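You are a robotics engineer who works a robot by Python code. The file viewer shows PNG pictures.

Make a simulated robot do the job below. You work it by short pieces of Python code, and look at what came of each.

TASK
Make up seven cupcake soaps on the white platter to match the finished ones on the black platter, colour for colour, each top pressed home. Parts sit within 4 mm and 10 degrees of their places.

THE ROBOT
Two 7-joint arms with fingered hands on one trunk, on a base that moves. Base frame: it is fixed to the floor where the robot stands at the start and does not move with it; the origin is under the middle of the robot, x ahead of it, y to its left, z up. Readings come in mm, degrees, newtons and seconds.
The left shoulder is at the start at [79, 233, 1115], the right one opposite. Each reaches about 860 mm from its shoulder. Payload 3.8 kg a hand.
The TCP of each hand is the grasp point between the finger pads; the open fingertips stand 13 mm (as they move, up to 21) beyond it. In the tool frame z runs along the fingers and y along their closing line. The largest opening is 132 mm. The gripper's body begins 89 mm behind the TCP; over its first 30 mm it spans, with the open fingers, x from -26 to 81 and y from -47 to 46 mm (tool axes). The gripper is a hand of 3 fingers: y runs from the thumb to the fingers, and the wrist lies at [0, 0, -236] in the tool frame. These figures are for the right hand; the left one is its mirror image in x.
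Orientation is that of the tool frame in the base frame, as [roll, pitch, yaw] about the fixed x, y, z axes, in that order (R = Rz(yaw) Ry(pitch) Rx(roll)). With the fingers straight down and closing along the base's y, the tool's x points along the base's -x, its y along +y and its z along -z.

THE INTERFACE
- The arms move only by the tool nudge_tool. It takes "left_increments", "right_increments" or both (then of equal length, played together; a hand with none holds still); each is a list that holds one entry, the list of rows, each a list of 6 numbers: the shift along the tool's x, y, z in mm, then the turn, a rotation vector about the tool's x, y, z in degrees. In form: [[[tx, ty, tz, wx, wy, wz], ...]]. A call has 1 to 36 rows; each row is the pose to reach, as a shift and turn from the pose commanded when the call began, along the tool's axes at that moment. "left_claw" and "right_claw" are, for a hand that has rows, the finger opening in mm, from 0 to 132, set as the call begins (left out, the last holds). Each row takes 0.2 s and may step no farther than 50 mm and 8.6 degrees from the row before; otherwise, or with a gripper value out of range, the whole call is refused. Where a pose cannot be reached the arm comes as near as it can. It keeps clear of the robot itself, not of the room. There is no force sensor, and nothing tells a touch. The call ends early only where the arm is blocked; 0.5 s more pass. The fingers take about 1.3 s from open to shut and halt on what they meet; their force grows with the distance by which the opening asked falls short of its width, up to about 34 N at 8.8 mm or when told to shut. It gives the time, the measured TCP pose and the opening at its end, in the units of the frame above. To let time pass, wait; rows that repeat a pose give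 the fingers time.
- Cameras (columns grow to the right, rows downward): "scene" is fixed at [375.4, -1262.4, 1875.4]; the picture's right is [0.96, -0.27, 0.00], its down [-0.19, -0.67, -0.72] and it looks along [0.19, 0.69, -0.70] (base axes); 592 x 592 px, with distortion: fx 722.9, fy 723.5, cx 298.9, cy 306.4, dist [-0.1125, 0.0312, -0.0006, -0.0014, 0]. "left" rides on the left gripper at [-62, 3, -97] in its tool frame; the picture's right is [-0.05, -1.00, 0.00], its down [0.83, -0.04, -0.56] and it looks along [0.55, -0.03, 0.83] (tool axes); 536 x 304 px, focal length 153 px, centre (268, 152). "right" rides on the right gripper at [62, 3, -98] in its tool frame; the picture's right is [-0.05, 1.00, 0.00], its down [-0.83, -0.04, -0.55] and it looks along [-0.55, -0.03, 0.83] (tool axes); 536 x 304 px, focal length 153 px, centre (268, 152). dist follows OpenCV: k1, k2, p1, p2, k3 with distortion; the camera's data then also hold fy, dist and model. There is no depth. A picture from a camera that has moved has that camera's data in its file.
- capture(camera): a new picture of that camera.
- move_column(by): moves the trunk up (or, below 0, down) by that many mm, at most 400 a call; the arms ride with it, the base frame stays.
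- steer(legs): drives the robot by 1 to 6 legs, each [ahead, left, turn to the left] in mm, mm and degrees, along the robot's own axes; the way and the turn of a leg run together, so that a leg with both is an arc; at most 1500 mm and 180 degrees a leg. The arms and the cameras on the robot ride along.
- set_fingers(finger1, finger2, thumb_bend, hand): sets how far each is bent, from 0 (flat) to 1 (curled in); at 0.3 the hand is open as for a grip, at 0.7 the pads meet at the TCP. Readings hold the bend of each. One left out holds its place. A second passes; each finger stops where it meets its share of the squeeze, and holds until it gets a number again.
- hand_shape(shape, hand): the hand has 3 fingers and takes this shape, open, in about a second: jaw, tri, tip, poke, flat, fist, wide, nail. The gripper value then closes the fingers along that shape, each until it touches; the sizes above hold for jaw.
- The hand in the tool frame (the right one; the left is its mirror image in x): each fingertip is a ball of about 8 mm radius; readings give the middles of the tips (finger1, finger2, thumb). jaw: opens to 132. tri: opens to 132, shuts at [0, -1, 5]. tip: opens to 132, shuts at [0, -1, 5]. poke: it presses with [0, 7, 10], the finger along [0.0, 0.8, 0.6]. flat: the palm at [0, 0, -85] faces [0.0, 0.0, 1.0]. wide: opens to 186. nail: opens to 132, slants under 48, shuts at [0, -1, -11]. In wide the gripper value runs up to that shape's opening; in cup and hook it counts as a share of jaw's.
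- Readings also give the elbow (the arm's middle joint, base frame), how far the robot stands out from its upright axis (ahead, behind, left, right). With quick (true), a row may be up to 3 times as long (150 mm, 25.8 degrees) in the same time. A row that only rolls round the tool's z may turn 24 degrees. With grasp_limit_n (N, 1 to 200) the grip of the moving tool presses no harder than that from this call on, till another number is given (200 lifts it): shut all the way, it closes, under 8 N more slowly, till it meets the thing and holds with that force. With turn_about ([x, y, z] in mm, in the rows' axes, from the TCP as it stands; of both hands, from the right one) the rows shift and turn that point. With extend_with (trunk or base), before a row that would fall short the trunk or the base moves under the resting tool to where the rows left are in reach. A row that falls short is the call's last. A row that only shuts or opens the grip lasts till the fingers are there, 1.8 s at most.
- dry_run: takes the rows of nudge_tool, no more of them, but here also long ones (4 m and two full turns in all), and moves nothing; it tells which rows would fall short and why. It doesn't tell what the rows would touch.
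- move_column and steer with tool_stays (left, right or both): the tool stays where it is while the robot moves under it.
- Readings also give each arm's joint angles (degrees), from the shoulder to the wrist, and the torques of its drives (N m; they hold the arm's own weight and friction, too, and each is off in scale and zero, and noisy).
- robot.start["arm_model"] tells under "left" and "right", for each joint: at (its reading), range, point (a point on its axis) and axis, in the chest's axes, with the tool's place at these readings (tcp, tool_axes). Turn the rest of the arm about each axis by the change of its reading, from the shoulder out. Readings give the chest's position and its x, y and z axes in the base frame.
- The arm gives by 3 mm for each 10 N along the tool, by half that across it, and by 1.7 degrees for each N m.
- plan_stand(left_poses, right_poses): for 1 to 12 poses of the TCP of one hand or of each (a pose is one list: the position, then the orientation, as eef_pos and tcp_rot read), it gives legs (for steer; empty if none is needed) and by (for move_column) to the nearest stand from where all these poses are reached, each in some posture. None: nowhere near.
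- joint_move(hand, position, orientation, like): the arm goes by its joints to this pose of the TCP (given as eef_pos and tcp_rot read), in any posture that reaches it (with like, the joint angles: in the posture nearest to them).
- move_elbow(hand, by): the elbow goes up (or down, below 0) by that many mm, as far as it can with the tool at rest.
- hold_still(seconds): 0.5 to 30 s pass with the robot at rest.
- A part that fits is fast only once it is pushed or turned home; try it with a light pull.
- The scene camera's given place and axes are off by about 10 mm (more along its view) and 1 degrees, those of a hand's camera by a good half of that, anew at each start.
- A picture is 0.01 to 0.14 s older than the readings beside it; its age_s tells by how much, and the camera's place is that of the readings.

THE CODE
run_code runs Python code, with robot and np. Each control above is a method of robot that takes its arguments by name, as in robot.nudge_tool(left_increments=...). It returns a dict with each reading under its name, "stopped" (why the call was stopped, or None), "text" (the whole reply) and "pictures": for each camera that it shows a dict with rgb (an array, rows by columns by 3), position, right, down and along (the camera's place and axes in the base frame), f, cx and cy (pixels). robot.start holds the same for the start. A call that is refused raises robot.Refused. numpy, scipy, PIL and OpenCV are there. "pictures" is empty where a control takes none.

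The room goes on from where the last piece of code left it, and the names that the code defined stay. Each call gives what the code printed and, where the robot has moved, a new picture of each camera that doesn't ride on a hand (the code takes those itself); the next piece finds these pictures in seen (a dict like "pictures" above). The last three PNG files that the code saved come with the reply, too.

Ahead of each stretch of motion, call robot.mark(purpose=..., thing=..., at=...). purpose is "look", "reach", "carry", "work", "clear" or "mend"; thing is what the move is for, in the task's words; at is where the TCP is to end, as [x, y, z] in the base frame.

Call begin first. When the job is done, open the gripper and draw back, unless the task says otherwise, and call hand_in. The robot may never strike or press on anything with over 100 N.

Request:
begin()

```text
The code runs in /workdir/runs/start0.
time_s: 0.0
left_eef_pos: [435.2, -62.8, 1066.7]
left_tcp_rot: [-179.9, 0.0, 180.0]
left_opening: 132.0
left_shape: jaw
left_bend: [0.3, 0.3, 0.3]
left_fingertips: [[-12.5, 74.1, 5.2], [12.6, 73.6, 5.0], [-0.2, -75.4, 4.4]]
left_joint angles: [127.4, 30.3, -61.0, 84.5, -75.5, 106.9, -3.6]
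left_joint torques: [15.51, 4.94, 6.33, -1.15, -0.02, 0.02, -0.22]
left_elbow: [391.0, 217.3, 1210.4]
right_eef_pos: [262.6, -351.8, 1157.6]
right_tcp_rot: [180.0, -0.1, -179.9]
right_opening: 132.2
right_shape: jaw
right_bend: [0.3, 0.3, 0.3]
right_fingertips: [[12.0, 73.7, 5.4], [-11.5, 74.1, 4.1], [0.5, -74.9, 4.1]]
right_joint angles: [66.4, 146.7, -14.9, 118.1, -32.8, 98.3, 112.7]
right_joint torques: [1.24, 5.89, 3.68, -4.59, -0.04, -0.03, 0.01]
right_elbow: [-9.2, -452.0, 1326.8]
trunk travel left (down, up): [-400.0, 82.0]
robot x, y, heading: [2.4, -2.1, 0.0]
stands out: [522.0, 280.0, 304.0, 527.0]
chest position: [33.7, -0.1, 1101.0]
chest axes: [[0.9148, 0.0, -0.4039], [0.0, 1.0, 0.0], [0.4039, 0.0, 0.9148]]
at 0 s; pictures: scene
```

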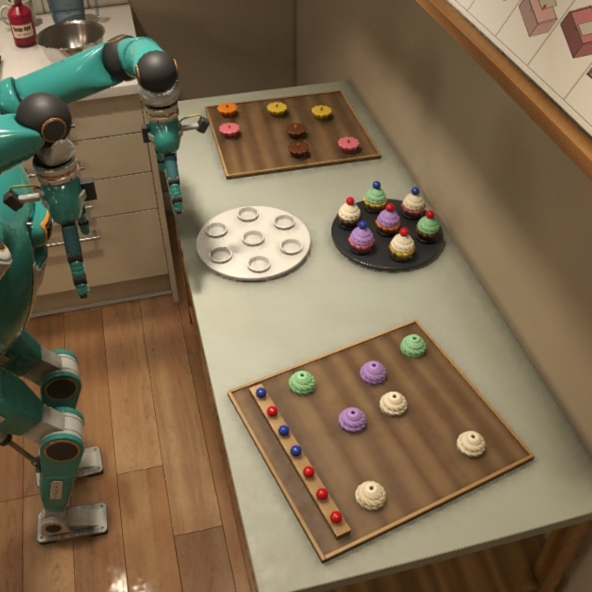

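```python
from PIL import Image
import cv2, json
print(robot.start.keys())
for k,v in robot.start.items():
    if k not in ('pictures','text'): print(k, v)
sc=robot.start['pictures']['scene']
print({k:v for k,v in sc.items() if k!='rgb'})
def crop(rgb,box,s,name):
    x0,y0,x1,y1=box
    im=Image.fromarray(rgb[y0:y1,x0:x1]).resize(((x1-x0)*s,(y1-y0)*s),Image.BICUBIC); im.save(name)
crop(sc['rgb'],(320,170,460,280),8,'a.png')
crop(sc['rgb'],(190,80,390,290),5,'b.png')
crop(sc['rgb'],(220,310,540,570),4,'c.png')
```

```text
dict_keys(['stopped', 'text', 'time_s', 'left_eef_pos', 'left_tcp_rot', 'left_opening', 'left_shape', 'left_bend', 'left_fingertips', 'left_joint angles', 'left_joint torques', 'left_elbow', 'right_eef_pos', 'right_tcp_rot', 'right_opening', 'right_shape', 'right_bend', 'right_fingertips', 'right_joint angles', 'right_joint torques', 'right_elbow', 'trunk travel left (down, up)', 'robot x, y, heading', 'stands out', 'chest position', 'chest axes', 'pictures', 'arm_model'])
stopped None
time_s 0.0
left_eef_pos [435.2, -62.8, 1066.7]
left_tcp_rot [-179.9, 0.0, 180.0]
left_opening 132.0
left_shape jaw
left_bend [0.3, 0.3, 0.3]
left_fingertips [[-12.5, 74.1, 5.2], [12.6, 73.6, 5.0], [-0.2, -75.4, 4.4]]
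left_joint angles [127.4, 30.3, -61.0, 84.5, -75.5, 106.9, -3.6]
left_joint torques [15.51, 4.94, 6.33, -1.15, -0.02, 0.02, -0.22]
left_elbow [391.0, 217.3, 1210.4]
right_eef_pos [262.6, -351.8, 1157.6]
right_tcp_rot [180.0, -0.1, -179.9]
right_opening 132.2
right_shape jaw
right_bend [0.3, 0.3, 0.3]
right_fingertips [[12.0, 73.7, 5.4], [-11.5, 74.1, 4.1], [0.5, -74.9, 4.1]]
right_joint angles [66.4, 146.7, -14.9, 118.1, -32.8, 98.3, 112.7]
right_joint torques [1.24, 5.89, 3.68, -4.59, -0.04, -0.03, 0.01]
right_elbow [-9.2, -452.0, 1326.8]
trunk travel left (down, up) [-400.0, 82.0]
robot x, y, heading [2.4, -2.1, 0.0]
stands out [522.0, 280.0, 304.0, 527.0]
chest position [33.7, -0.1, 1101.0]
chest axes [[0.9148, 0.0, -0.4039], [0.0, 1.0, 0.0], [0.4039, 0.0, 0.9148]]
arm_model {'left': {'at': [127.44, 30.29, -60.99, 84.53, -75.47, 106.94, -3.56], 'range': [[-66.0, 170.0], [-23.0, 147.0], [-147.0, 147.0], [2.0, 144.0], [-164.0, 164.0], [-115.0, 115.0], [-172.0, 172.0]], 'point': [[20.0, 173.9, 0.0], [36.2, 233.2, 31.3], [111.0, 237.2, 92.5], [281.4, 218.1, 242.2], [298.6, 131.1, 287.8], [285.8, -62.1, 346.6], [308.0, -62.1, 296.3]], 'axis': [[0.0, -0.9553, -0.2955], [-0.608, -0.2346, 0.7585], [-0.7733, -0.0416, -0.6327], [0.619, -0.2658, -0.7391], [0.0632, 0.9548, -0.2905], [0.9132, 0.0622, 0.4029], [-0.4036, -0.0001, 0.9149]], 'slides': [False, False, False, False, False, False, False], 'tcp': [381.2, -62.1, 130.3], 'tool_axes': [[-0.9149, -0.0001, -0.4036], [-0.0001, 1.0, 0.0], [0.4036, 0.0001, -0.9149]]}, 'right': {'at': [66.39, 146.68, -14.89, 118.07, -32.75, 98.34, 112.75], 'range': [[-66.0, 170.0], [-23.0, 147.0], [-147.0, 147.0], [2.0, 144.0], [-164.0, 164.0], [-115.0, 115.0], [-172.0, 172.0]], 'point': [[20.0, -173.9, 0.0], [38.7, -239.3, 11.7], [-17.7, -303.3, 57.3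], [-132.4, -450.3, 187.9], [-65.7, -429.9, 259.2], [91.3, -352.2, 360.5], [113.5, -352.2, 310.1]], 'axis': [[0.0, -0.9553, 0.2955], [-0.4004, -0.2708, -0.8754], [-0.5827, -0.662, 0.4713], [-0.5806, 0.745, 0.3286], [0.776, 0.3841, 0.5003], [-0.3549, 0.9216, -0.157], [0.4034, -0.0005, -0.915]], 'slides': [False, False, False, False, False, False, False], 'tcp': [186.6, -352.3, 144.2], 'tool_axes': [[-0.915, -0.0016, -0.4034], [-0.0012, 1.0, -0.0011], [0.4034, -0.0005, -0.915]]}}
{'position': array([  375.4, -1262.4,  1875.4]), 'right': array([ 0.9625, -0.2712,  0.    ]), 'down': array([-0.189 , -0.6707, -0.7172]), 'along': array([ 0.1945,  0.6904, -0.6968]), 'f': 722.9, 'cx': 298.9, 'cy': 306.4, 'fy': 723.5, 'dist': array([-0.1125,  0.0312, -0.0006, -0.0014,  0.    ]), 'model': 'radial', 'age_s': 0.061}
at 0 s; pictures: a.png, b.png, c.png
```

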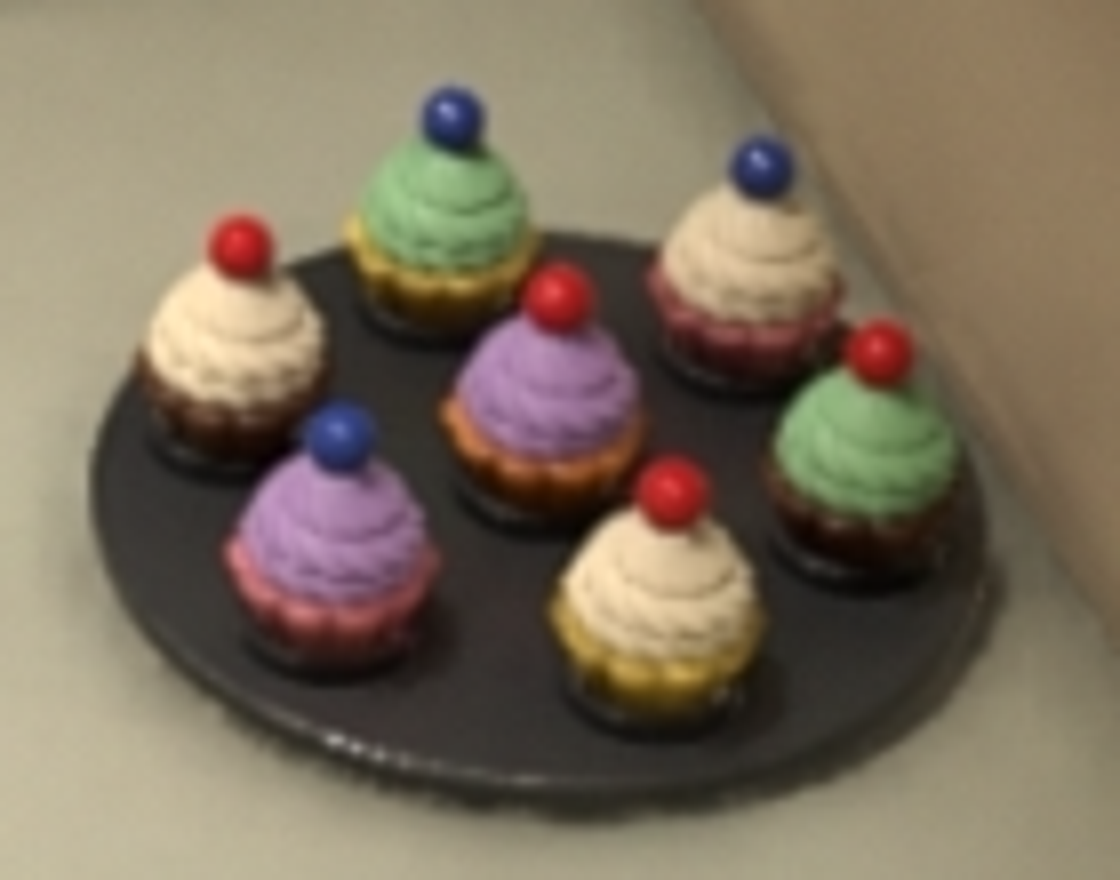

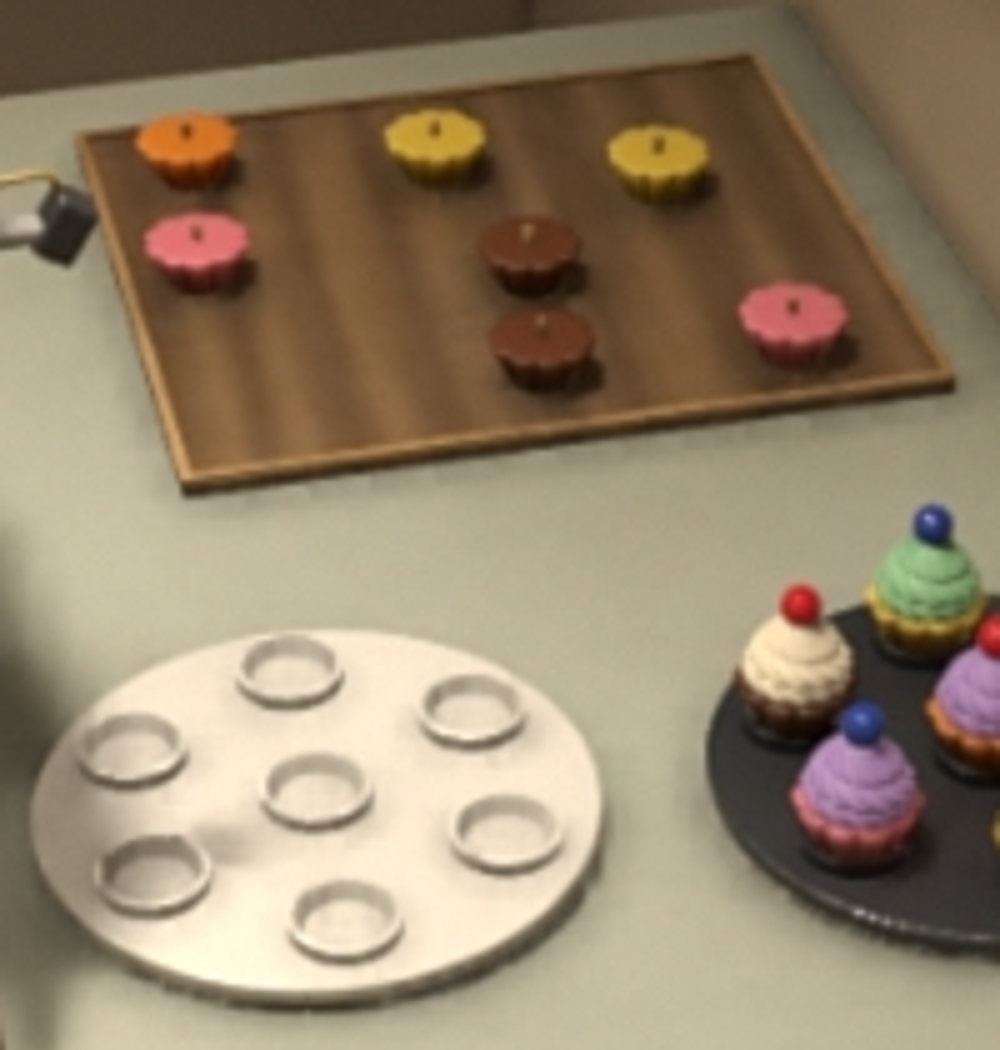

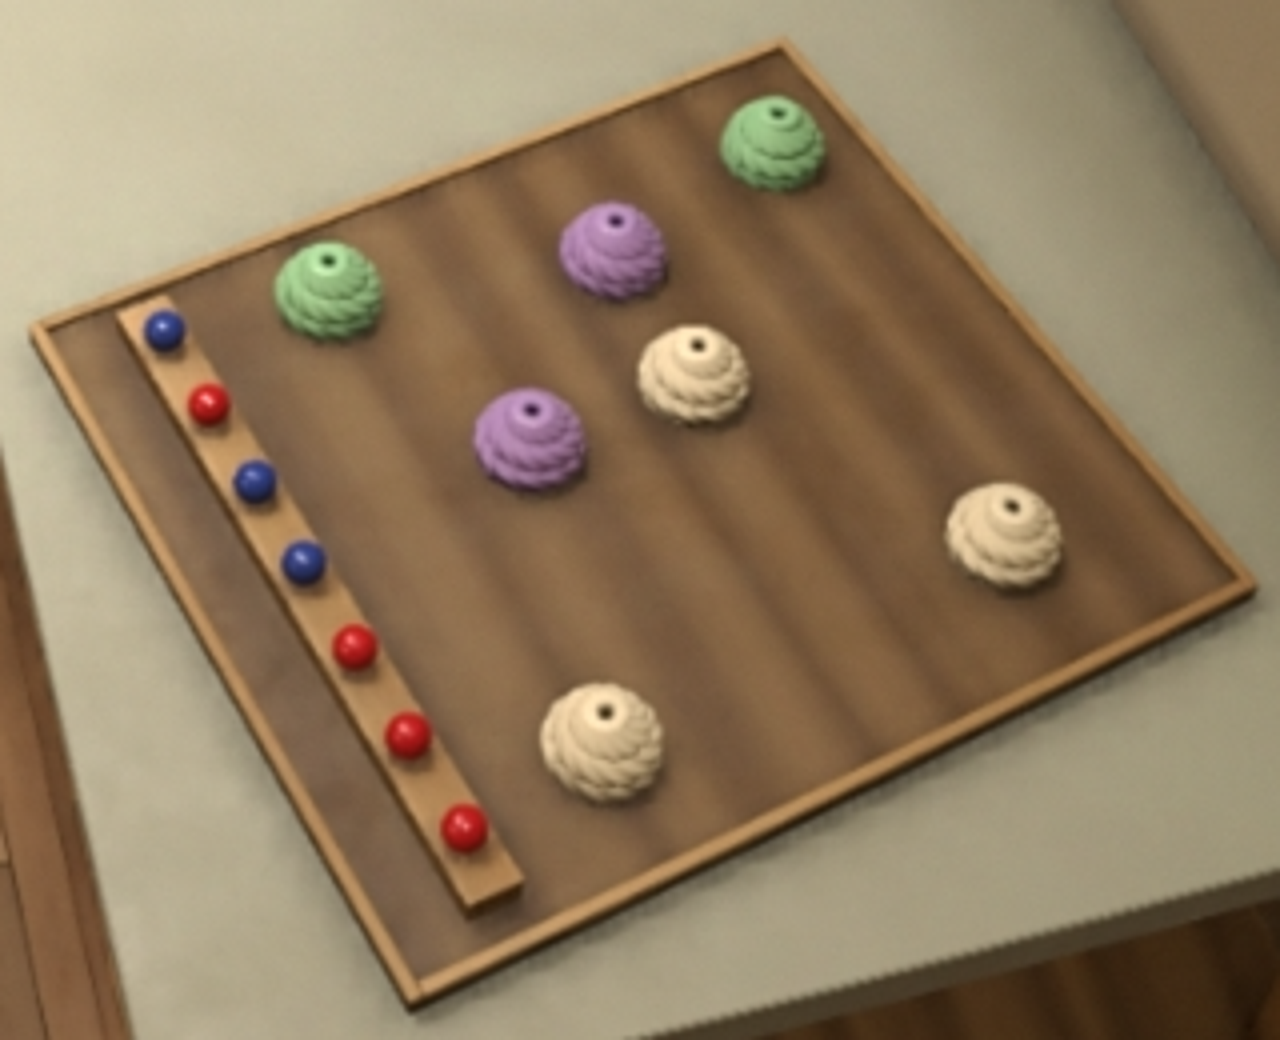

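```python
pl=robot.capture(camera='left'); pr=robot.capture(camera='right')
print(pl['text'])
L0=pl['pictures']['left']; R0=pr['pictures']['right']
for p in (L0,R0): print({k:v for k,v in p.items() if k!='rgb'})
def show(p,name,s=3):
    Image.fromarray(p['rgb']).resize((p['rgb'].shape[1]*s,p['rgb'].shape[0]*s),Image.BICUBIC).save(name)
show(L0,'a.png'); show(R0,'b.png'); show(sc,'c.png',2)
```

```text
taken
{'position': array([ 497.8,  -58.6, 1163. ]), 'right': array([ 0.0518, -0.9986, -0.    ]), 'down': array([-0.8304, -0.0431,  0.5554]), 'along': array([-0.5547, -0.0289, -0.8316]), 'f': 153.1, 'cx': 268.0, 'cy': 152.0, 'age_s': 0.045}
{'position': array([ 200.3, -348.6, 1254.2]), 'right': array([ 5.040e-02,  9.987e-01, -6.000e-04]), 'down': array([ 0.8304, -0.0415,  0.5556]), 'along': array([ 0.5549, -0.0285, -0.8314]), 'f': 153.1, 'cx': 268.0, 'cy': 152.0, 'age_s': 0.013}
at 0 s; pictures: a.png, b.png, c.png
```

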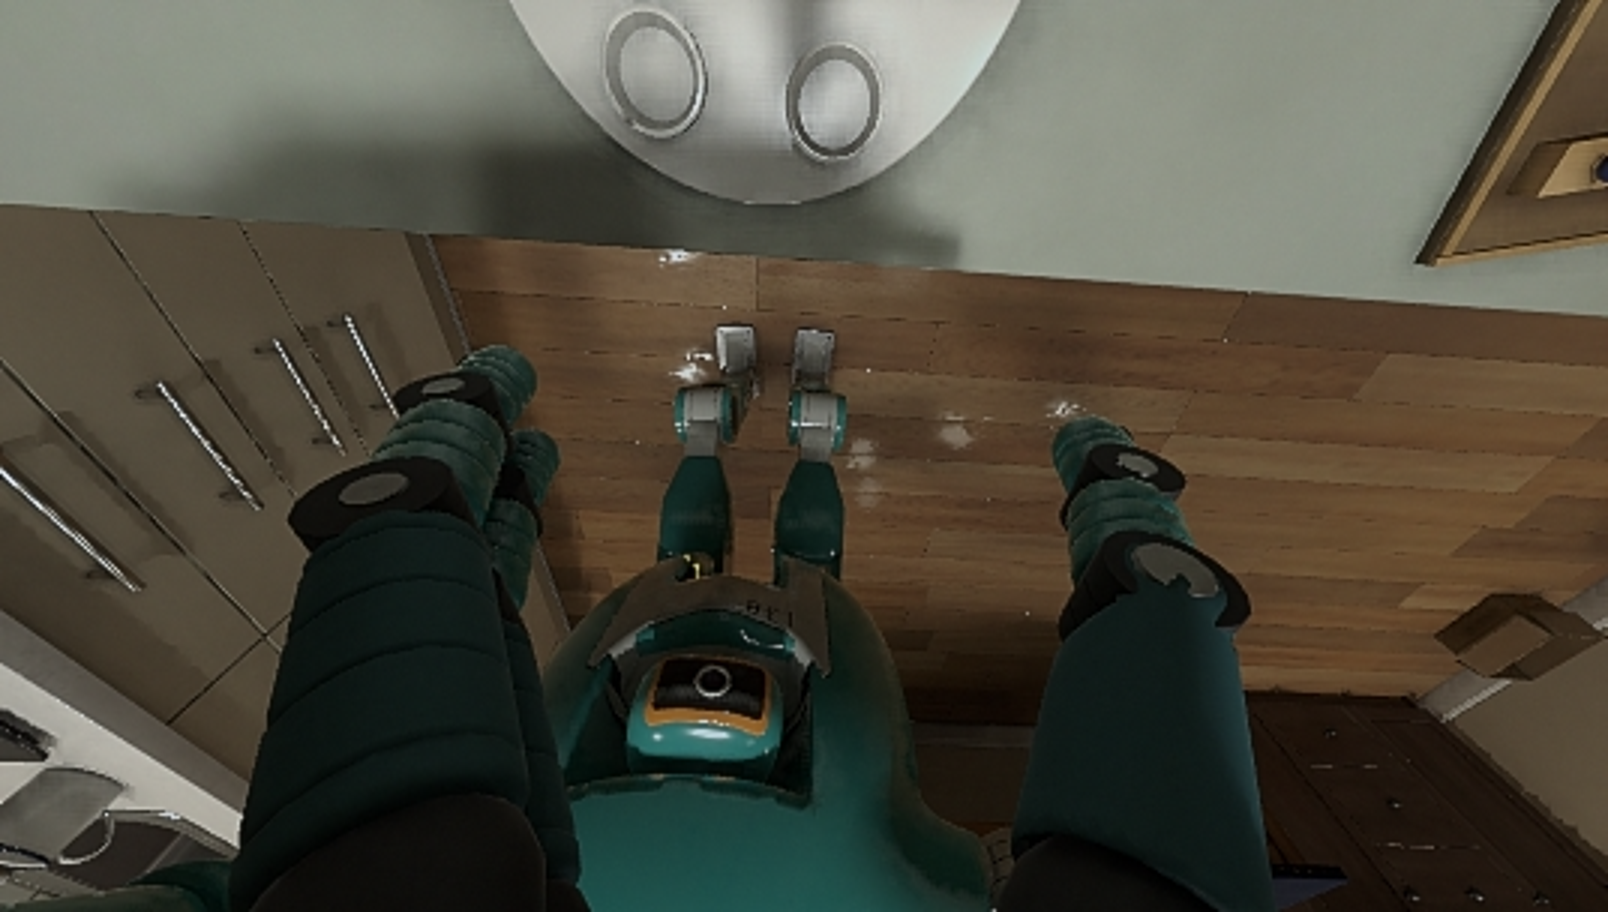

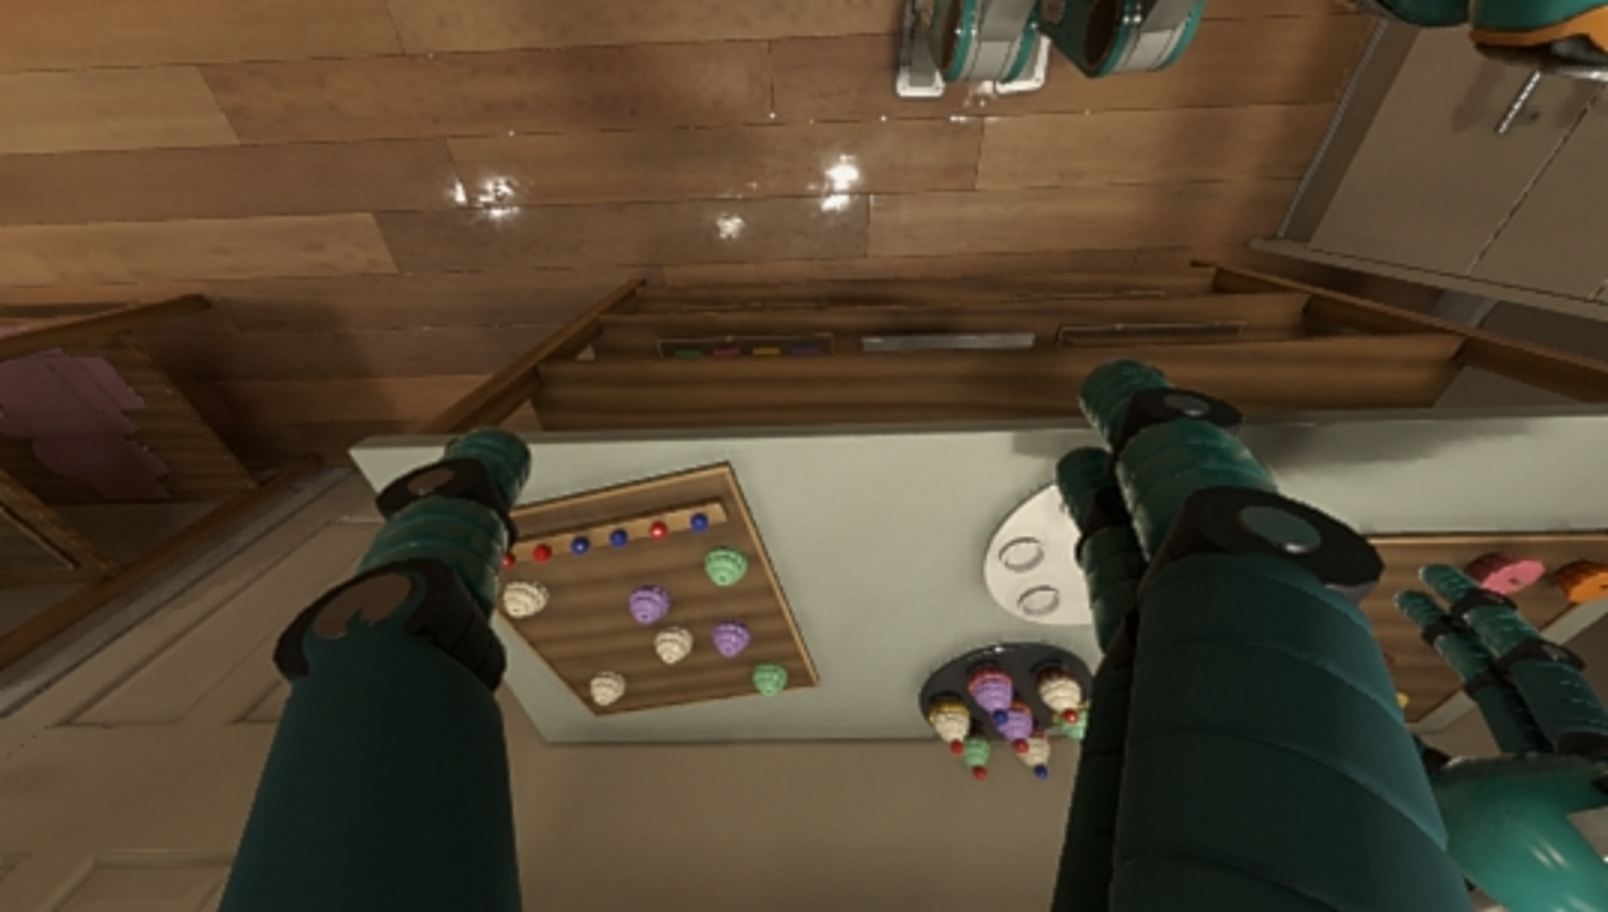

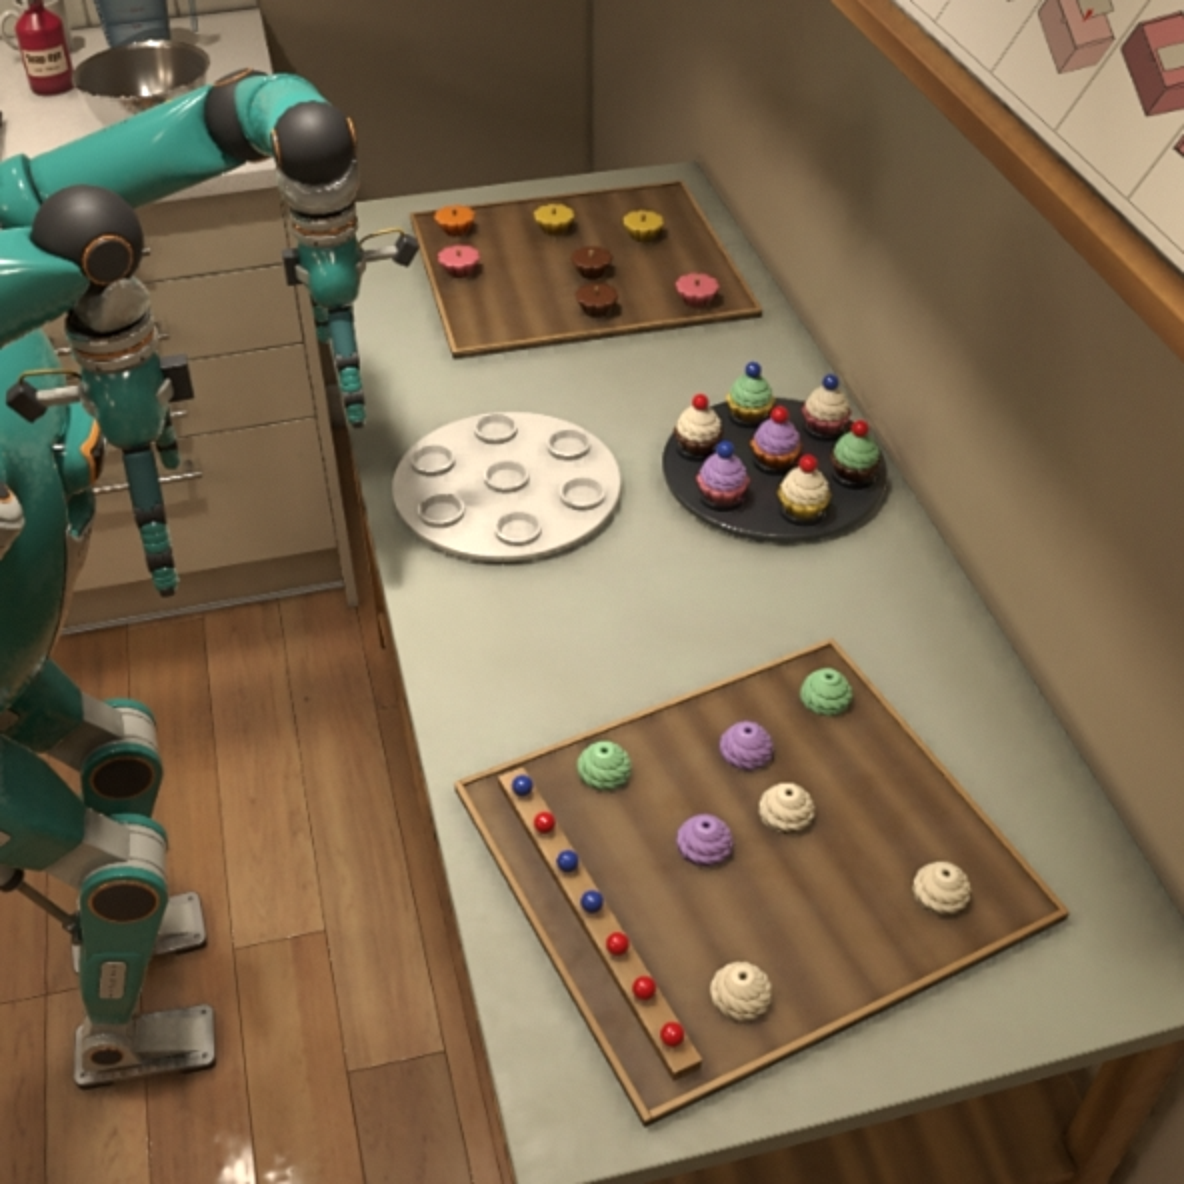

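```python
from scipy.spatial.transform import Rotation as Rot
from scipy.optimize import least_squares
np.set_printoptions(precision=1,suppress=True,linewidth=160)
def camR(p): return np.array([p['right'],p['down'],p['along']],float)
def Kmat(p): return np.array([[p['f'],0,p['cx']],[0,p.get('fy',p['f']),p['cy']],[0,0,1.]])
def ray(p,uv):
    d=np.array(p.get('dist',np.zeros(5)),float)
    n=cv2.undistortPoints(np.array([[uv]],float),Kmat(p),d)[0,0]
    v=camR(p).T@np.array([n[0],n[1],1.]); return np.array(p['position'],float),v/np.linalg.norm(v)
def proj(p,X):
    X=np.atleast_2d(np.array(X,float)); Xc=(X-p['position'])@camR(p).T
    x=Xc[:,0]/Xc[:,2]; y=Xc[:,1]/Xc[:,2]
    if 'dist' in p:
        k1,k2,p1,p2,k3=p['dist']; r2=x*x+y*y; f=1+k1*r2+k2*r2**2+k3*r2**3
        x,y=x*f+2*p1*x*y+p2*(r2+2*x*x), y*f+p1*(r2+2*y*y)+2*p2*x*y
    return np.stack([x*p['f']+p['cx'],y*p.get('fy',p['f'])+p['cy']],1)
def onz(p,uv,z):
    o,v=ray(p,uv); return o+v*(z-o[2])/v[2]
def tri(obs):
    A=np.zeros((3,3));b=np.zeros(3);rs=[]
    for p,uv in obs:
        o,v=ray(p,uv);M=np.eye(3)-np.outer(v,v);A+=M;b+=M@o;rs.append((o,M))
    X=np.linalg.solve(A,b); return X,np.array([np.linalg.norm(M@(X-o)) for o,M in rs])
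def u(x,y,s): return ((x+.5)/s-.5,(y+.5)/s-.5)
pairs={'b0':((521,786),(699,522)),'b1':((544,822),(658,530)),'b2':((567,860),(619,538)),'b3':((592,901),(580,546)),'b4':((617,943),(542,553)),
'trayc':((457,785),(727,463)),'trayfar':((832,642),(818,684)),'trayfar2':((1067,914),(596,716)),
'ringA':((440,508),(1021,553)),'ringB':((518,527),(1038,600)),
'blkblue':((724,449),(1000,717)),'blkred':((807,463),(957,747)),'blkred2':((860,428),(979,773)),'blkblue2':((830,382),(1041,772))}
for k,(a,b) in pairs.items():
    print(k,*tri([(sc,u(*a,2)),(R0,u(*b,3))]))
print(tri([(sc,u(440,508,2)),(L0,u(833,101,3))]))
print(tri([(sc,u(432,459,2)),(L0,u(654,73,3))]))
print(tri([(sc,u(521,786,2)),(L0,u(1605,170,3))]))
print(tri([(sc,u(457,785,2)),(L0,u(1420,262,3))]))
print(tri([(R0,u(727,463,3)),(L0,u(1420,262,3))]))
print(tri([(R0,u(1021,553,3)),(L0,u(833,101,3))]))
```

```text
b0 [ 525.  -476.6  888.1] [2.8 2.8]
b1 [ 533.7 -521.9  889.5] [3.5 3.5]
b2 [ 542.2 -566.3  890.6] [3.5 3.5]
b3 [ 551.1 -611.8  891.4] [3.5 3.5]
b4 [ 559.  -656.6  892.4] [3.8 3.8]
trayc [ 471.5 -441.3  862.1] [5.6 5.6]
trayfar [ 868.  -363.8  868.1] [1.6 1.6]
trayfar2 [ 933.5 -720.3  874. ] [0.7 0.7]
ringA [ 521.6 -163.   951.1] [2.4 2.4]
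ringB [ 609.1 -132.2  912.2] [22. 22.]
blkblue [ 834.4 -124.9  937.9] [3.3 3.3]
blkred [ 910.  -172.   939.5] [3.8 3.8]
blkred2 [ 988.1 -130.3  940.9] [4.9 4.9]
blkblue2 [990.9 -38.3 939.4] [5.9 5.9]
(array([526.5, -71.9, 877.5]), array([7.9, 7.9]))
(array([533.7,  15.1, 876.6]), array([8.8, 8.8]))
(array([ 519.2, -471.8,  884.6]), array([8.5, 8.5]))
(array([ 468.3, -437.5,  863.7]), array([7.7, 7.7]))
(array([ 462.1, -441.1,  862.7]), array([2.8, 2.8]))
(array([ 539.9, -105.1,  905.8]), array([42., 42.]))
at 0 s; pictures: none, as the robot has not moved
```

```python
caps=[robot.capture(camera='scene')['pictures']['scene'] for i in range(6)]
print(np.abs(caps[0]['rgb'].astype(int)-caps[1]['rgb']).mean())
print('foot',onz(sc,u(213,1030,2),20), onz(L0,u(815,330,3),20), onz(R0,u(920,96,3),20))
print('knee',tri([(sc,u(125,900,2)),(L0,u(843,420,3))]), tri([(sc,u(125,900,2)),(R0,u(935,30,3))]))
print('edge',[onz(sc,u(*a,2),860) for a in [(515,1180),(400,650),(350,210),(695,162),(1183,1020)]])
print('edge',[onz(L0,u(*a,3),860) for a in [(0,204),(1600,316)]],[onz(R0,u(*a,3),860) for a in [(350,450),(1600,416),(548,742)]])
print('leg',onz(R0,u(640,282,3),0),onz(R0,u(1195,263,3),0))
bases={'orange':(454,215),'yellow1':(554,213),'yellow2':(643,220),'pink1':(459,256),'brown1':(592,257),'brown2':(597,294),'pink2':(697,285)}
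for k,a in bases.items(): print(k,onz(sc,u(*a,2),890))
sw={'green1':(604,751),'green2':(828,677),'purple1':(747,731),'purple2':(706,825),'cream1':(789,792),'cream2':(946,873),'cream3':(743,976)}
for k,a in sw.items(): print(k,onz(sc,u(*a,2),905))
rings={'c':(506,475),'N':(495,427),'NE':(568,443),'SE':(581,491),'S':(518,527),'SW':(440,508),'NW':(432,459)}
for k,a in rings.items(): print(k,onz(sc,u(*a,2),876))
blk={'c':(780,414),'N':(752,370),'NE':(830,382),'SE':(860,428),'S':(807,463),'SW':(724,449),'NW':(700,402)}
for k,a in blk.items(): print(k,onz(sc,u(*a,2),940))
```

```text
0.8827858686389092
foot [ 126.8 -101.7   20. ] [ 121.9 -103.5   20. ] [ 117.4 -101.2   20. ]
knee (array([  92.7, -149.8,  426.4]), array([1.3, 1.3])) (array([  90.4, -175.5,  459.1]), array([9.7, 9.7]))
edge [array([ 440.4, -809.1,  860. ]), array([ 457. , -253.3,  860. ]), array([541.1, 639.2, 860. ]), array([1064.4,  643.8,  860. ]), array([ 982.6, -832.1,  860. ])]
edge [array([447.7, 406.2, 860. ]), array([ 434.3, -586. ,  860. ])] [array([ 431.5, -826.4,  860. ]), array([454.2, 412.9, 860. ]), array([1044.9, -845.6,  860. ])]
leg [ 465.4 -795.3    0. ] [490.7 635.7   0. ]
orange [672.8 527.5 890. ]
yellow1 [807.  494.7 890. ]
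yellow2 [919.8 442.7 890. ]
pink1 [657.1 416.9 890. ]
brown1 [825.7 366.  890. ]
brown2 [807.2 275.8 890. ]
pink2 [937.  262.3 890. ]
green1 [ 604.1 -469.2  905. ]
green2 [ 827.8 -439.8  905. ]
purple1 [ 733.  -481.6  905. ]
purple2 [ 664.2 -570.8  905. ]
cream1 [ 744.2 -556.9  905. ]
cream2 [ 838.1 -672.6  905. ]
cream3 [ 645.  -717.2  905. ]
c [615.8 -34.3 876. ]
N [623.5  54.6 876. ]
NE [696.3   2.8 876. ]
SE [688.  -83.6 876. ]
S [ 608.1 -123.2  876. ]
SW [534.7 -70.  876. ]
NW [542.6  16.1 876. ]
c [910.9 -90.2 940. ]
N [910.4  -3.6 940. ]
NE [986.9 -48.7 940. ]
SE [ 985.4 -136.7  940. ]
S [ 907.3 -178.2  940. ]
SW [ 831.4 -132.5  940. ]
NW [834.  -46.1 940. ]
at 0 s; pictures: none, as the robot has not moved
```

```python
def pose(x,y,z,yaw): return [x,y,z,180,0,yaw]
Bp=[(673,527),(807,495),(920,443),(657,417),(826,366),(807,276),(937,262)]
Rp=[(623,55),(696,3),(688,-84),(608,-123),(535,-70)]
Sp=[(604,-469),(828,-440),(838,-673),(645,-717),(525,-477),(577,-750)]
for yaw in (180,-90,0):
    try:
        r=robot.plan_stand(left_poses=[pose(x,y,885,yaw) for x,y in Bp+Rp]); print('L',yaw,r['text'])
    except Exception as e: print(e)
for yaw in (180,90,0):
    try:
        r=robot.plan_stand(right_poses=[pose(x,y,890,yaw) for x,y in Sp+Rp]); print('R',yaw,r['text'])
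    except Exception as e: print(e)
print(r)
```

```text
L 180 legs: [[150.0, 225.0, 0.0], [0.0, 0.0, -60.0]]
by: 0.0
L -90 legs: [[150.0, 225.0, 0.0], [0.0, 0.0, -60.0]]
by: 0.0
L 0 legs: [[150.0, 225.0, 0.0], [0.0, 0.0, -60.0]]
by: 0.0
R 180 legs: [[150.0, -375.0, 0.0], [0.0, 0.0, 60.0]]
by: -200.0
R 90 legs: [[150.0, -375.0, 0.0], [0.0, 0.0, 60.0]]
by: -200.0
R 0 legs: [[150.0, -375.0, 0.0], [0.0, 0.0, 60.0]]
by: -200.0
{'stopped': None, 'text': 'legs: [[150.0, -375.0, 0.0], [0.0, 0.0, 60.0]]\nby: -200.0', 'legs': [[150.0, -375.0, 0.0], [0.0, 0.0, 60.0]], 'by': -200.0, 'pictures': {}}
at 0 s; pictures: scene
```

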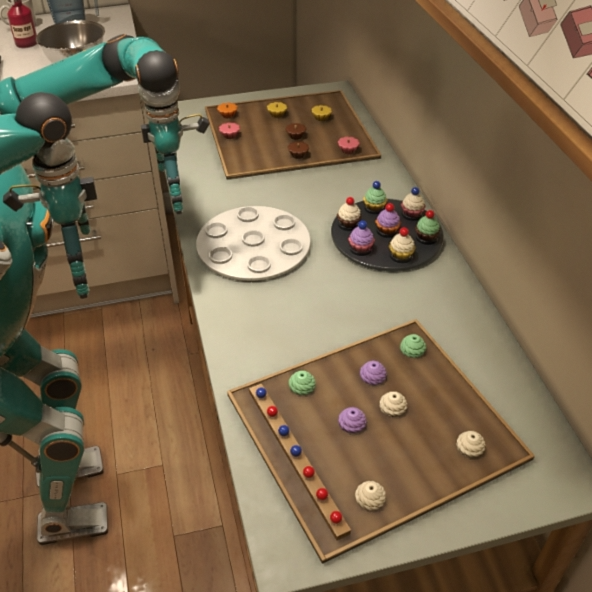

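```python
def ony(p,uv,y):
    o,v=ray(p,uv); return o+v*(y-o[1])/v[1]
for a in [(103,450),(70,600),(40,670),(10,700),(160,760),(165,860)]:
    print(a,ony(sc,u(*a,2),0),ony(sc,u(*a,2),-100),ony(sc,u(*a,2),100))
print('cab',onz(sc,u(350,603,2),0),onz(sc,u(65,632,2),0),onz(R0,u(1255,243,3),0),onz(L0,u(545,600,3),0))
AM=robot.start['arm_model']
def fk(h,q):
    m=AM[h]; R=np.eye(3); t=np.zeros(3); pts=[]
    for i in range(7):
        a=np.array(m['axis'][i]); p=np.array(m['point'][i]); pts.append(R@p+t)
        Ri=Rot.from_rotvec(a/np.linalg.norm(a)*np.radians(q[i]-m['at'][i])).as_matrix()
        t=R@(p-Ri@p)+t; R=R@Ri
    return R@np.array(m['tcp'])+t, R@np.array(m['tool_axes']).T, pts
C0=np.array(robot.start['chest position']); CA=np.array(robot.start['chest axes']).T
for h in ('left','right'):
    p,R,pts=fk(h,AM[h]['at']); print(CA@p+C0,(CA@R).round(2),[CA@x+C0 for x in pts])
def Rdown(yaw): return Rot.from_euler('xyz',[180,0,yaw],degrees=True).as_matrix()
def ik(h,P,R,C,A,q0):
    rg=np.array(AM[h]['range'])
    def f(q):
        p,Rq,pts=fk(h,q)
        return np.r_[A@p+C-P, 300*Rot.from_matrix((A@Rq)@R.T).as_rotvec(), 0.01*(q-q0)]
    s=least_squares(f,np.clip(q0,rg[:,0]+3.1,rg[:,1]-3.1),bounds=(rg[:,0]+3,rg[:,1]-3),max_nfev=60)
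    return s.x,np.linalg.norm(s.fun[:6])
for off in [(230,100),(260,100),(280,120)]:
    print(off)
    for x,y in Bp+Rp:
        q,e=ik('left',np.array([x,y,885]),Rdown(180),C0+[off[0],off[1],0],CA,np.array(AM['left']['at']))
        print((x,y),q,round(e,1))
```

```text
(103, 450) [202.6   0.  974.1] [ 216.2 -100.  1045.5] [188.9 100.  902.7]
(70, 600) [121.7   0.  782.2] [ 141.8 -100.   868.8] [101.6 100.  695.6]
(40, 670) [ 63.2   0.  686. ] [  87.9 -100.   780.3] [ 38.5 100.  591.8]
(10, 700) [ 18.3   0.  647.9] [  46.5 -100.   745.1] [-10.  100.  550.7]
(160, 760) [161.    0.  495.4] [ 178.  -100.   604.7] [144.  100.  386.1]
(165, 860) [125.3   0.  298. ] [ 145.1 -100.   423. ] [105.5 100.  173.1]
cab [457.1 749.1   0. ] [-70.5 816.7   0. ] [450.2 765.9   0. ] [-989.9  864.8    0. ]
[ 435.   -62.2 1066.2] [[-1. -0. -0.]
 [-0.  1.  0.]
 [ 0.  0. -1.]] [array([  52. ,  173.8, 1092.9]), array([  79.5,  233.1, 1115. ]), array([ 172.6,  237.1, 1140.8]), array([ 388.9,  218. , 1208.9]), array([ 423.1,  131. , 1243.7]), array([ 435.1,  -62.2, 1302.6]), array([ 435.1,  -62.2, 1247.7])]
[ 262.6 -352.4 1157.5] [[-1. -0. -0.]
 [-0.  1. -0.]
 [ 0. -0. -1.]] [array([  52. , -174. , 1092.9]), array([  73.8, -239.4, 1096.1]), array([  40.7, -303.4, 1160.6]), array([ -11.5, -450.4, 1326.4]), array([  78.3, -430. , 1364.7]), array([ 262.8, -352.3, 1393.9]), array([ 262.8, -352.3, 1338.8])]
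(230, 100)
(673, 527) [ 97.7 102.6 -80.4 108.4 -78.9  77.5 -62.3] 0.0
(807, 495) [ 95.9  77.  -68.7  76.8 -85.1  88.3 -67.7] 0.0
(920, 443) [108.   44.5 -73.4  22.6 -89.1  91.  -88.3] 0.0
(657, 417) [ 97.2  94.  -73.6 121.  -82.4  80.6 -40. ] 0.0
(826, 366) [100.7  63.7 -68.8  78.6 -88.2  90.7 -52.3] 0.0
(807, 276) [103.1  56.1 -69.1  83.9 -89.2  91.5 -39.3] 0.0
(937, 262) [114.4  23.1 -77.2  11.  -87.1  89.9 -77.7] 6.6
(623, 55) [109.6  32.  -70.6 106.2 -90.   93.1   7.7] 0.0
(696, 3) [113.5  22.4 -72.5  81.4 -90.1  91.8  -6.8] 0.0
(688, -84) [118.9   6.6 -73.7  61.4 -89.2  90.6 -10.2] 0.0
(608, -123) [120.7   1.3 -73.6  68.7 -88.7  90.2   2.7] 0.0
(535, -70) [117.6   9.2 -72.9  95.1 -89.4  91.2  20.7] 0.0
(260, 100)
(673, 527) [100.  107.6 -84.1 114.7 -78.9  75.8 -61.1] 0.0
(807, 495) [ 94.7  82.5 -69.4  85.9 -83.6  86.5 -64.2] 0.0
(920, 443) [103.6  56.7 -71.   48.2 -88.7  91.  -75.4] 0.0
(657, 417) [ 98.6  98.2 -75.9 127.5 -82.2  78.7 -37.8] 0.0
(826, 366) [ 99.   68.1 -68.1  87.9 -87.4  90.  -47.6] 0.0
(807, 276) [101.7  59.6 -68.3  92.6 -88.7  91.4 -34.2] 0.0
(937, 262) [110.2  36.6 -73.1  41.  -89.8  91.2 -61.7] 0.0
(623, 55) [109.5  31.5 -70.4 111.6 -89.9  93.3  13.5] 0.0
(696, 3) [113.1  23.2 -72.2  88.3 -90.1  92.   -0.8] 0.0
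(688, -84) [118.4   7.9 -73.5  69.3 -89.3  90.7  -3.7] 0.0
(608, -123) [120.7   1.4 -73.5  74.5 -88.8  90.2   8.4] 0.0
(535, -70) [118.1   7.6 -72.8  98.9 -89.3  91.1  26.1] 0.0
(280, 120)
(673, 527) [101.2 109.3 -84.8 121.  -79.8  75.3 -56.4] 0.0
(807, 495) [ 94.8  84.6 -69.9  93.2 -83.2  85.5 -58.8] 0.0
(920, 443) [102.1  60.4 -70.1  59.7 -88.4  90.8 -67.8] 0.0
(657, 417) [ 98.9  97.8 -75.2 132.6 -82.7  78.8 -32.1] 0.0
(826, 366) [ 98.8  68.6 -67.8  93.9 -87.4  90.  -42.1] 0.0
(807, 276) [101.7  58.9 -68.   97.3 -88.8  91.5 -28.9] 0.0
(937, 262) [109.3  39.2 -72.5  51.4 -89.9  91.3 -54.1] 0.0
(623, 55) [110.8  27.6 -70.9 111.4 -89.9  93.1  17.4] 0.0
(696, 3) [114.   20.1 -72.4  88.4 -90.   91.9   2.5] 0.0
(688, -84) [119.6   4.6 -73.6  68.1 -89.   90.5  -1.4] 0.0
(608, -123) [122.3  -2.6 -73.4  71.7 -88.3  89.8   9.9] 0.0
(535, -70) [119.8   3.4 -73.   96.2 -89.   90.5  28. ] 0.0
at 0 s; pictures: none, as the robot has not moved
```

```python
import pickle
SC0=dict(sc); SC0['rgb']=np.mean([c['rgb'] for c in caps]+[sc['rgb']],0).astype(np.float32)
ST=dict(robot.start)
PICS={}
def keep(name,cam,r=None,n=1):
    rs=[robot.capture(camera=cam) for i in range(n)]
    p=dict(rs[-1]['pictures'][cam]); p['rgb']=np.mean([x['pictures'][cam]['rgb'] for x in rs],0).astype(np.float32)
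    p['cam']=cam
    if cam!='scene':
        p['tcp']=np.array(ST[cam+'_eef_pos']); p['rot']=np.array(ST[cam+'_tcp_rot']); p['tips']=np.array(ST[cam+'_fingertips']); p['open']=ST[cam+'_opening']
    PICS[name]=p; return p
for nm,p,cam in (('L0',L0,'left'),('R0',R0,'right')):
    p=dict(p); p['cam']=cam; p['rgb']=p['rgb'].astype(np.float32); p['tcp']=np.array(ST[cam+'_eef_pos']); p['rot']=np.array(ST[cam+'_tcp_rot']); p['tips']=np.array(ST[cam+'_fingertips']); p['open']=ST[cam+'_opening']; PICS[nm]=p
SC0['cam']='scene'; PICS['S0']=SC0
def show(p,name,s=3,box=None):
    a=np.clip(p['rgb'],0,255).astype(np.uint8)
    if box: a=a[box[1]:box[3],box[0]:box[2]]
    Image.fromarray(a).resize((a.shape[1]*s,a.shape[0]*s),Image.BICUBIC).save(name)
Rz=Rot.from_euler('z',-30,degrees=True).as_matrix()
Cn=Rz@(C0-[2.4,-2.1,0])+[170,200,0]
for x,y in Bp+Rp:
    q,e=ik('left',np.array([x,y,885]),Rdown(205),Cn,Rz@CA,np.array(AM['left']['at']))
    print((x,y),q,round(e,1))
robot.mark(purpose='reach',thing='cupcake soap bases',at=[515,-72,1067])
r=robot.steer(legs=[[111,241,-30]]); ST.update(r); print(r['text'])
show(keep('L1','left',n=3),'a.png'); show(keep('R1','right',n=3),'b.png')
```

```text
(673, 527) [ 109.4  136.3 -101.4  121.3  -80.    74.7  -29.4] 0.0
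(807, 495) [ 99.7 112.6 -91.6  93.2 -73.2  74.5 -34.6] 0.0
(920, 443) [ 91.   87.9 -72.5  58.6 -78.6  85.5 -42.6] 0.0
(657, 417) [106.1 124.4 -93.1 132.3 -81.1  73.5  -5.8] 0.0
(826, 366) [ 95.7  97.2 -78.3  92.8 -78.1  79.9 -17.5] 0.0
(807, 276) [ 96.   87.2 -72.6  95.5 -82.   83.8  -4.1] 0.0
(937, 262) [100.3  65.4 -70.6  47.8 -87.1  90.3 -29.9] 0.0
(623, 55) [102.8  54.7 -68.  108.4 -88.9  92.1  41.5] 0.0
(696, 3) [106.   46.7 -70.   84.8 -89.9  92.1  26.2] 0.0
(688, -84) [111.6  30.6 -72.5  63.  -90.2  91.6  21.4] 0.0
(608, -123) [113.5  23.5 -72.9  66.8 -90.1  91.5  32.5] 0.0
(535, -70) [110.7  30.1 -71.3  92.5 -90.3  92.5  51.1] 0.0
time_s: 3.1
left_eef_pos: [513.2, -71.7, 1065.8]
left_tcp_rot: [180.0, 0.0, 149.4]
left_opening: 132.0
left_shape: jaw
left_bend: [0.3, 0.3, 0.3]
left_fingertips: [[-12.5, 74.1, 5.2], [12.6, 73.6, 5.0], [-0.2, -75.4, 4.4]]
left_joint angles: [127.4, 30.3, -61.0, 84.5, -75.5, 106.9, -3.6]
left_joint torques: [16.01, 5.14, 6.78, -0.91, 0.04, 0.0, -0.12]
left_elbow: [614.5, 194.6, 1209.6]
right_eef_pos: [216.7, -234.4, 1158.5]
right_tcp_rot: [-180.0, 0.0, 149.6]
right_opening: 132.2
right_shape: jaw
right_bend: [0.3, 0.3, 0.3]
right_fingertips: [[12.0, 73.7, 5.4], [-11.5, 74.1, 4.1], [0.5, -74.9, 4.1]]
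right_joint angles: [66.4, 146.7, -14.9, 118.1, -32.7, 98.3, 112.7]
right_joint torques: [0.97, 5.92, 3.76, -4.69, -0.04, -0.02, -0.01]
right_elbow: [-68.9, -179.4, 1326.3]
trunk travel left (down, up): [-400.0, 82.0]
robot x, y, heading: [172.1, 201.5, -30.7]
stands out: [522.0, 280.0, 304.0, 527.0]
chest position: [198.9, 185.9, 1100.8]
chest axes: [[0.7881, -0.4644, -0.4039], [0.5076, 0.8616, -0.0002], [0.3481, -0.2049, 0.9148]]
at 3 s; pictures: scene, a.png, b.png
```

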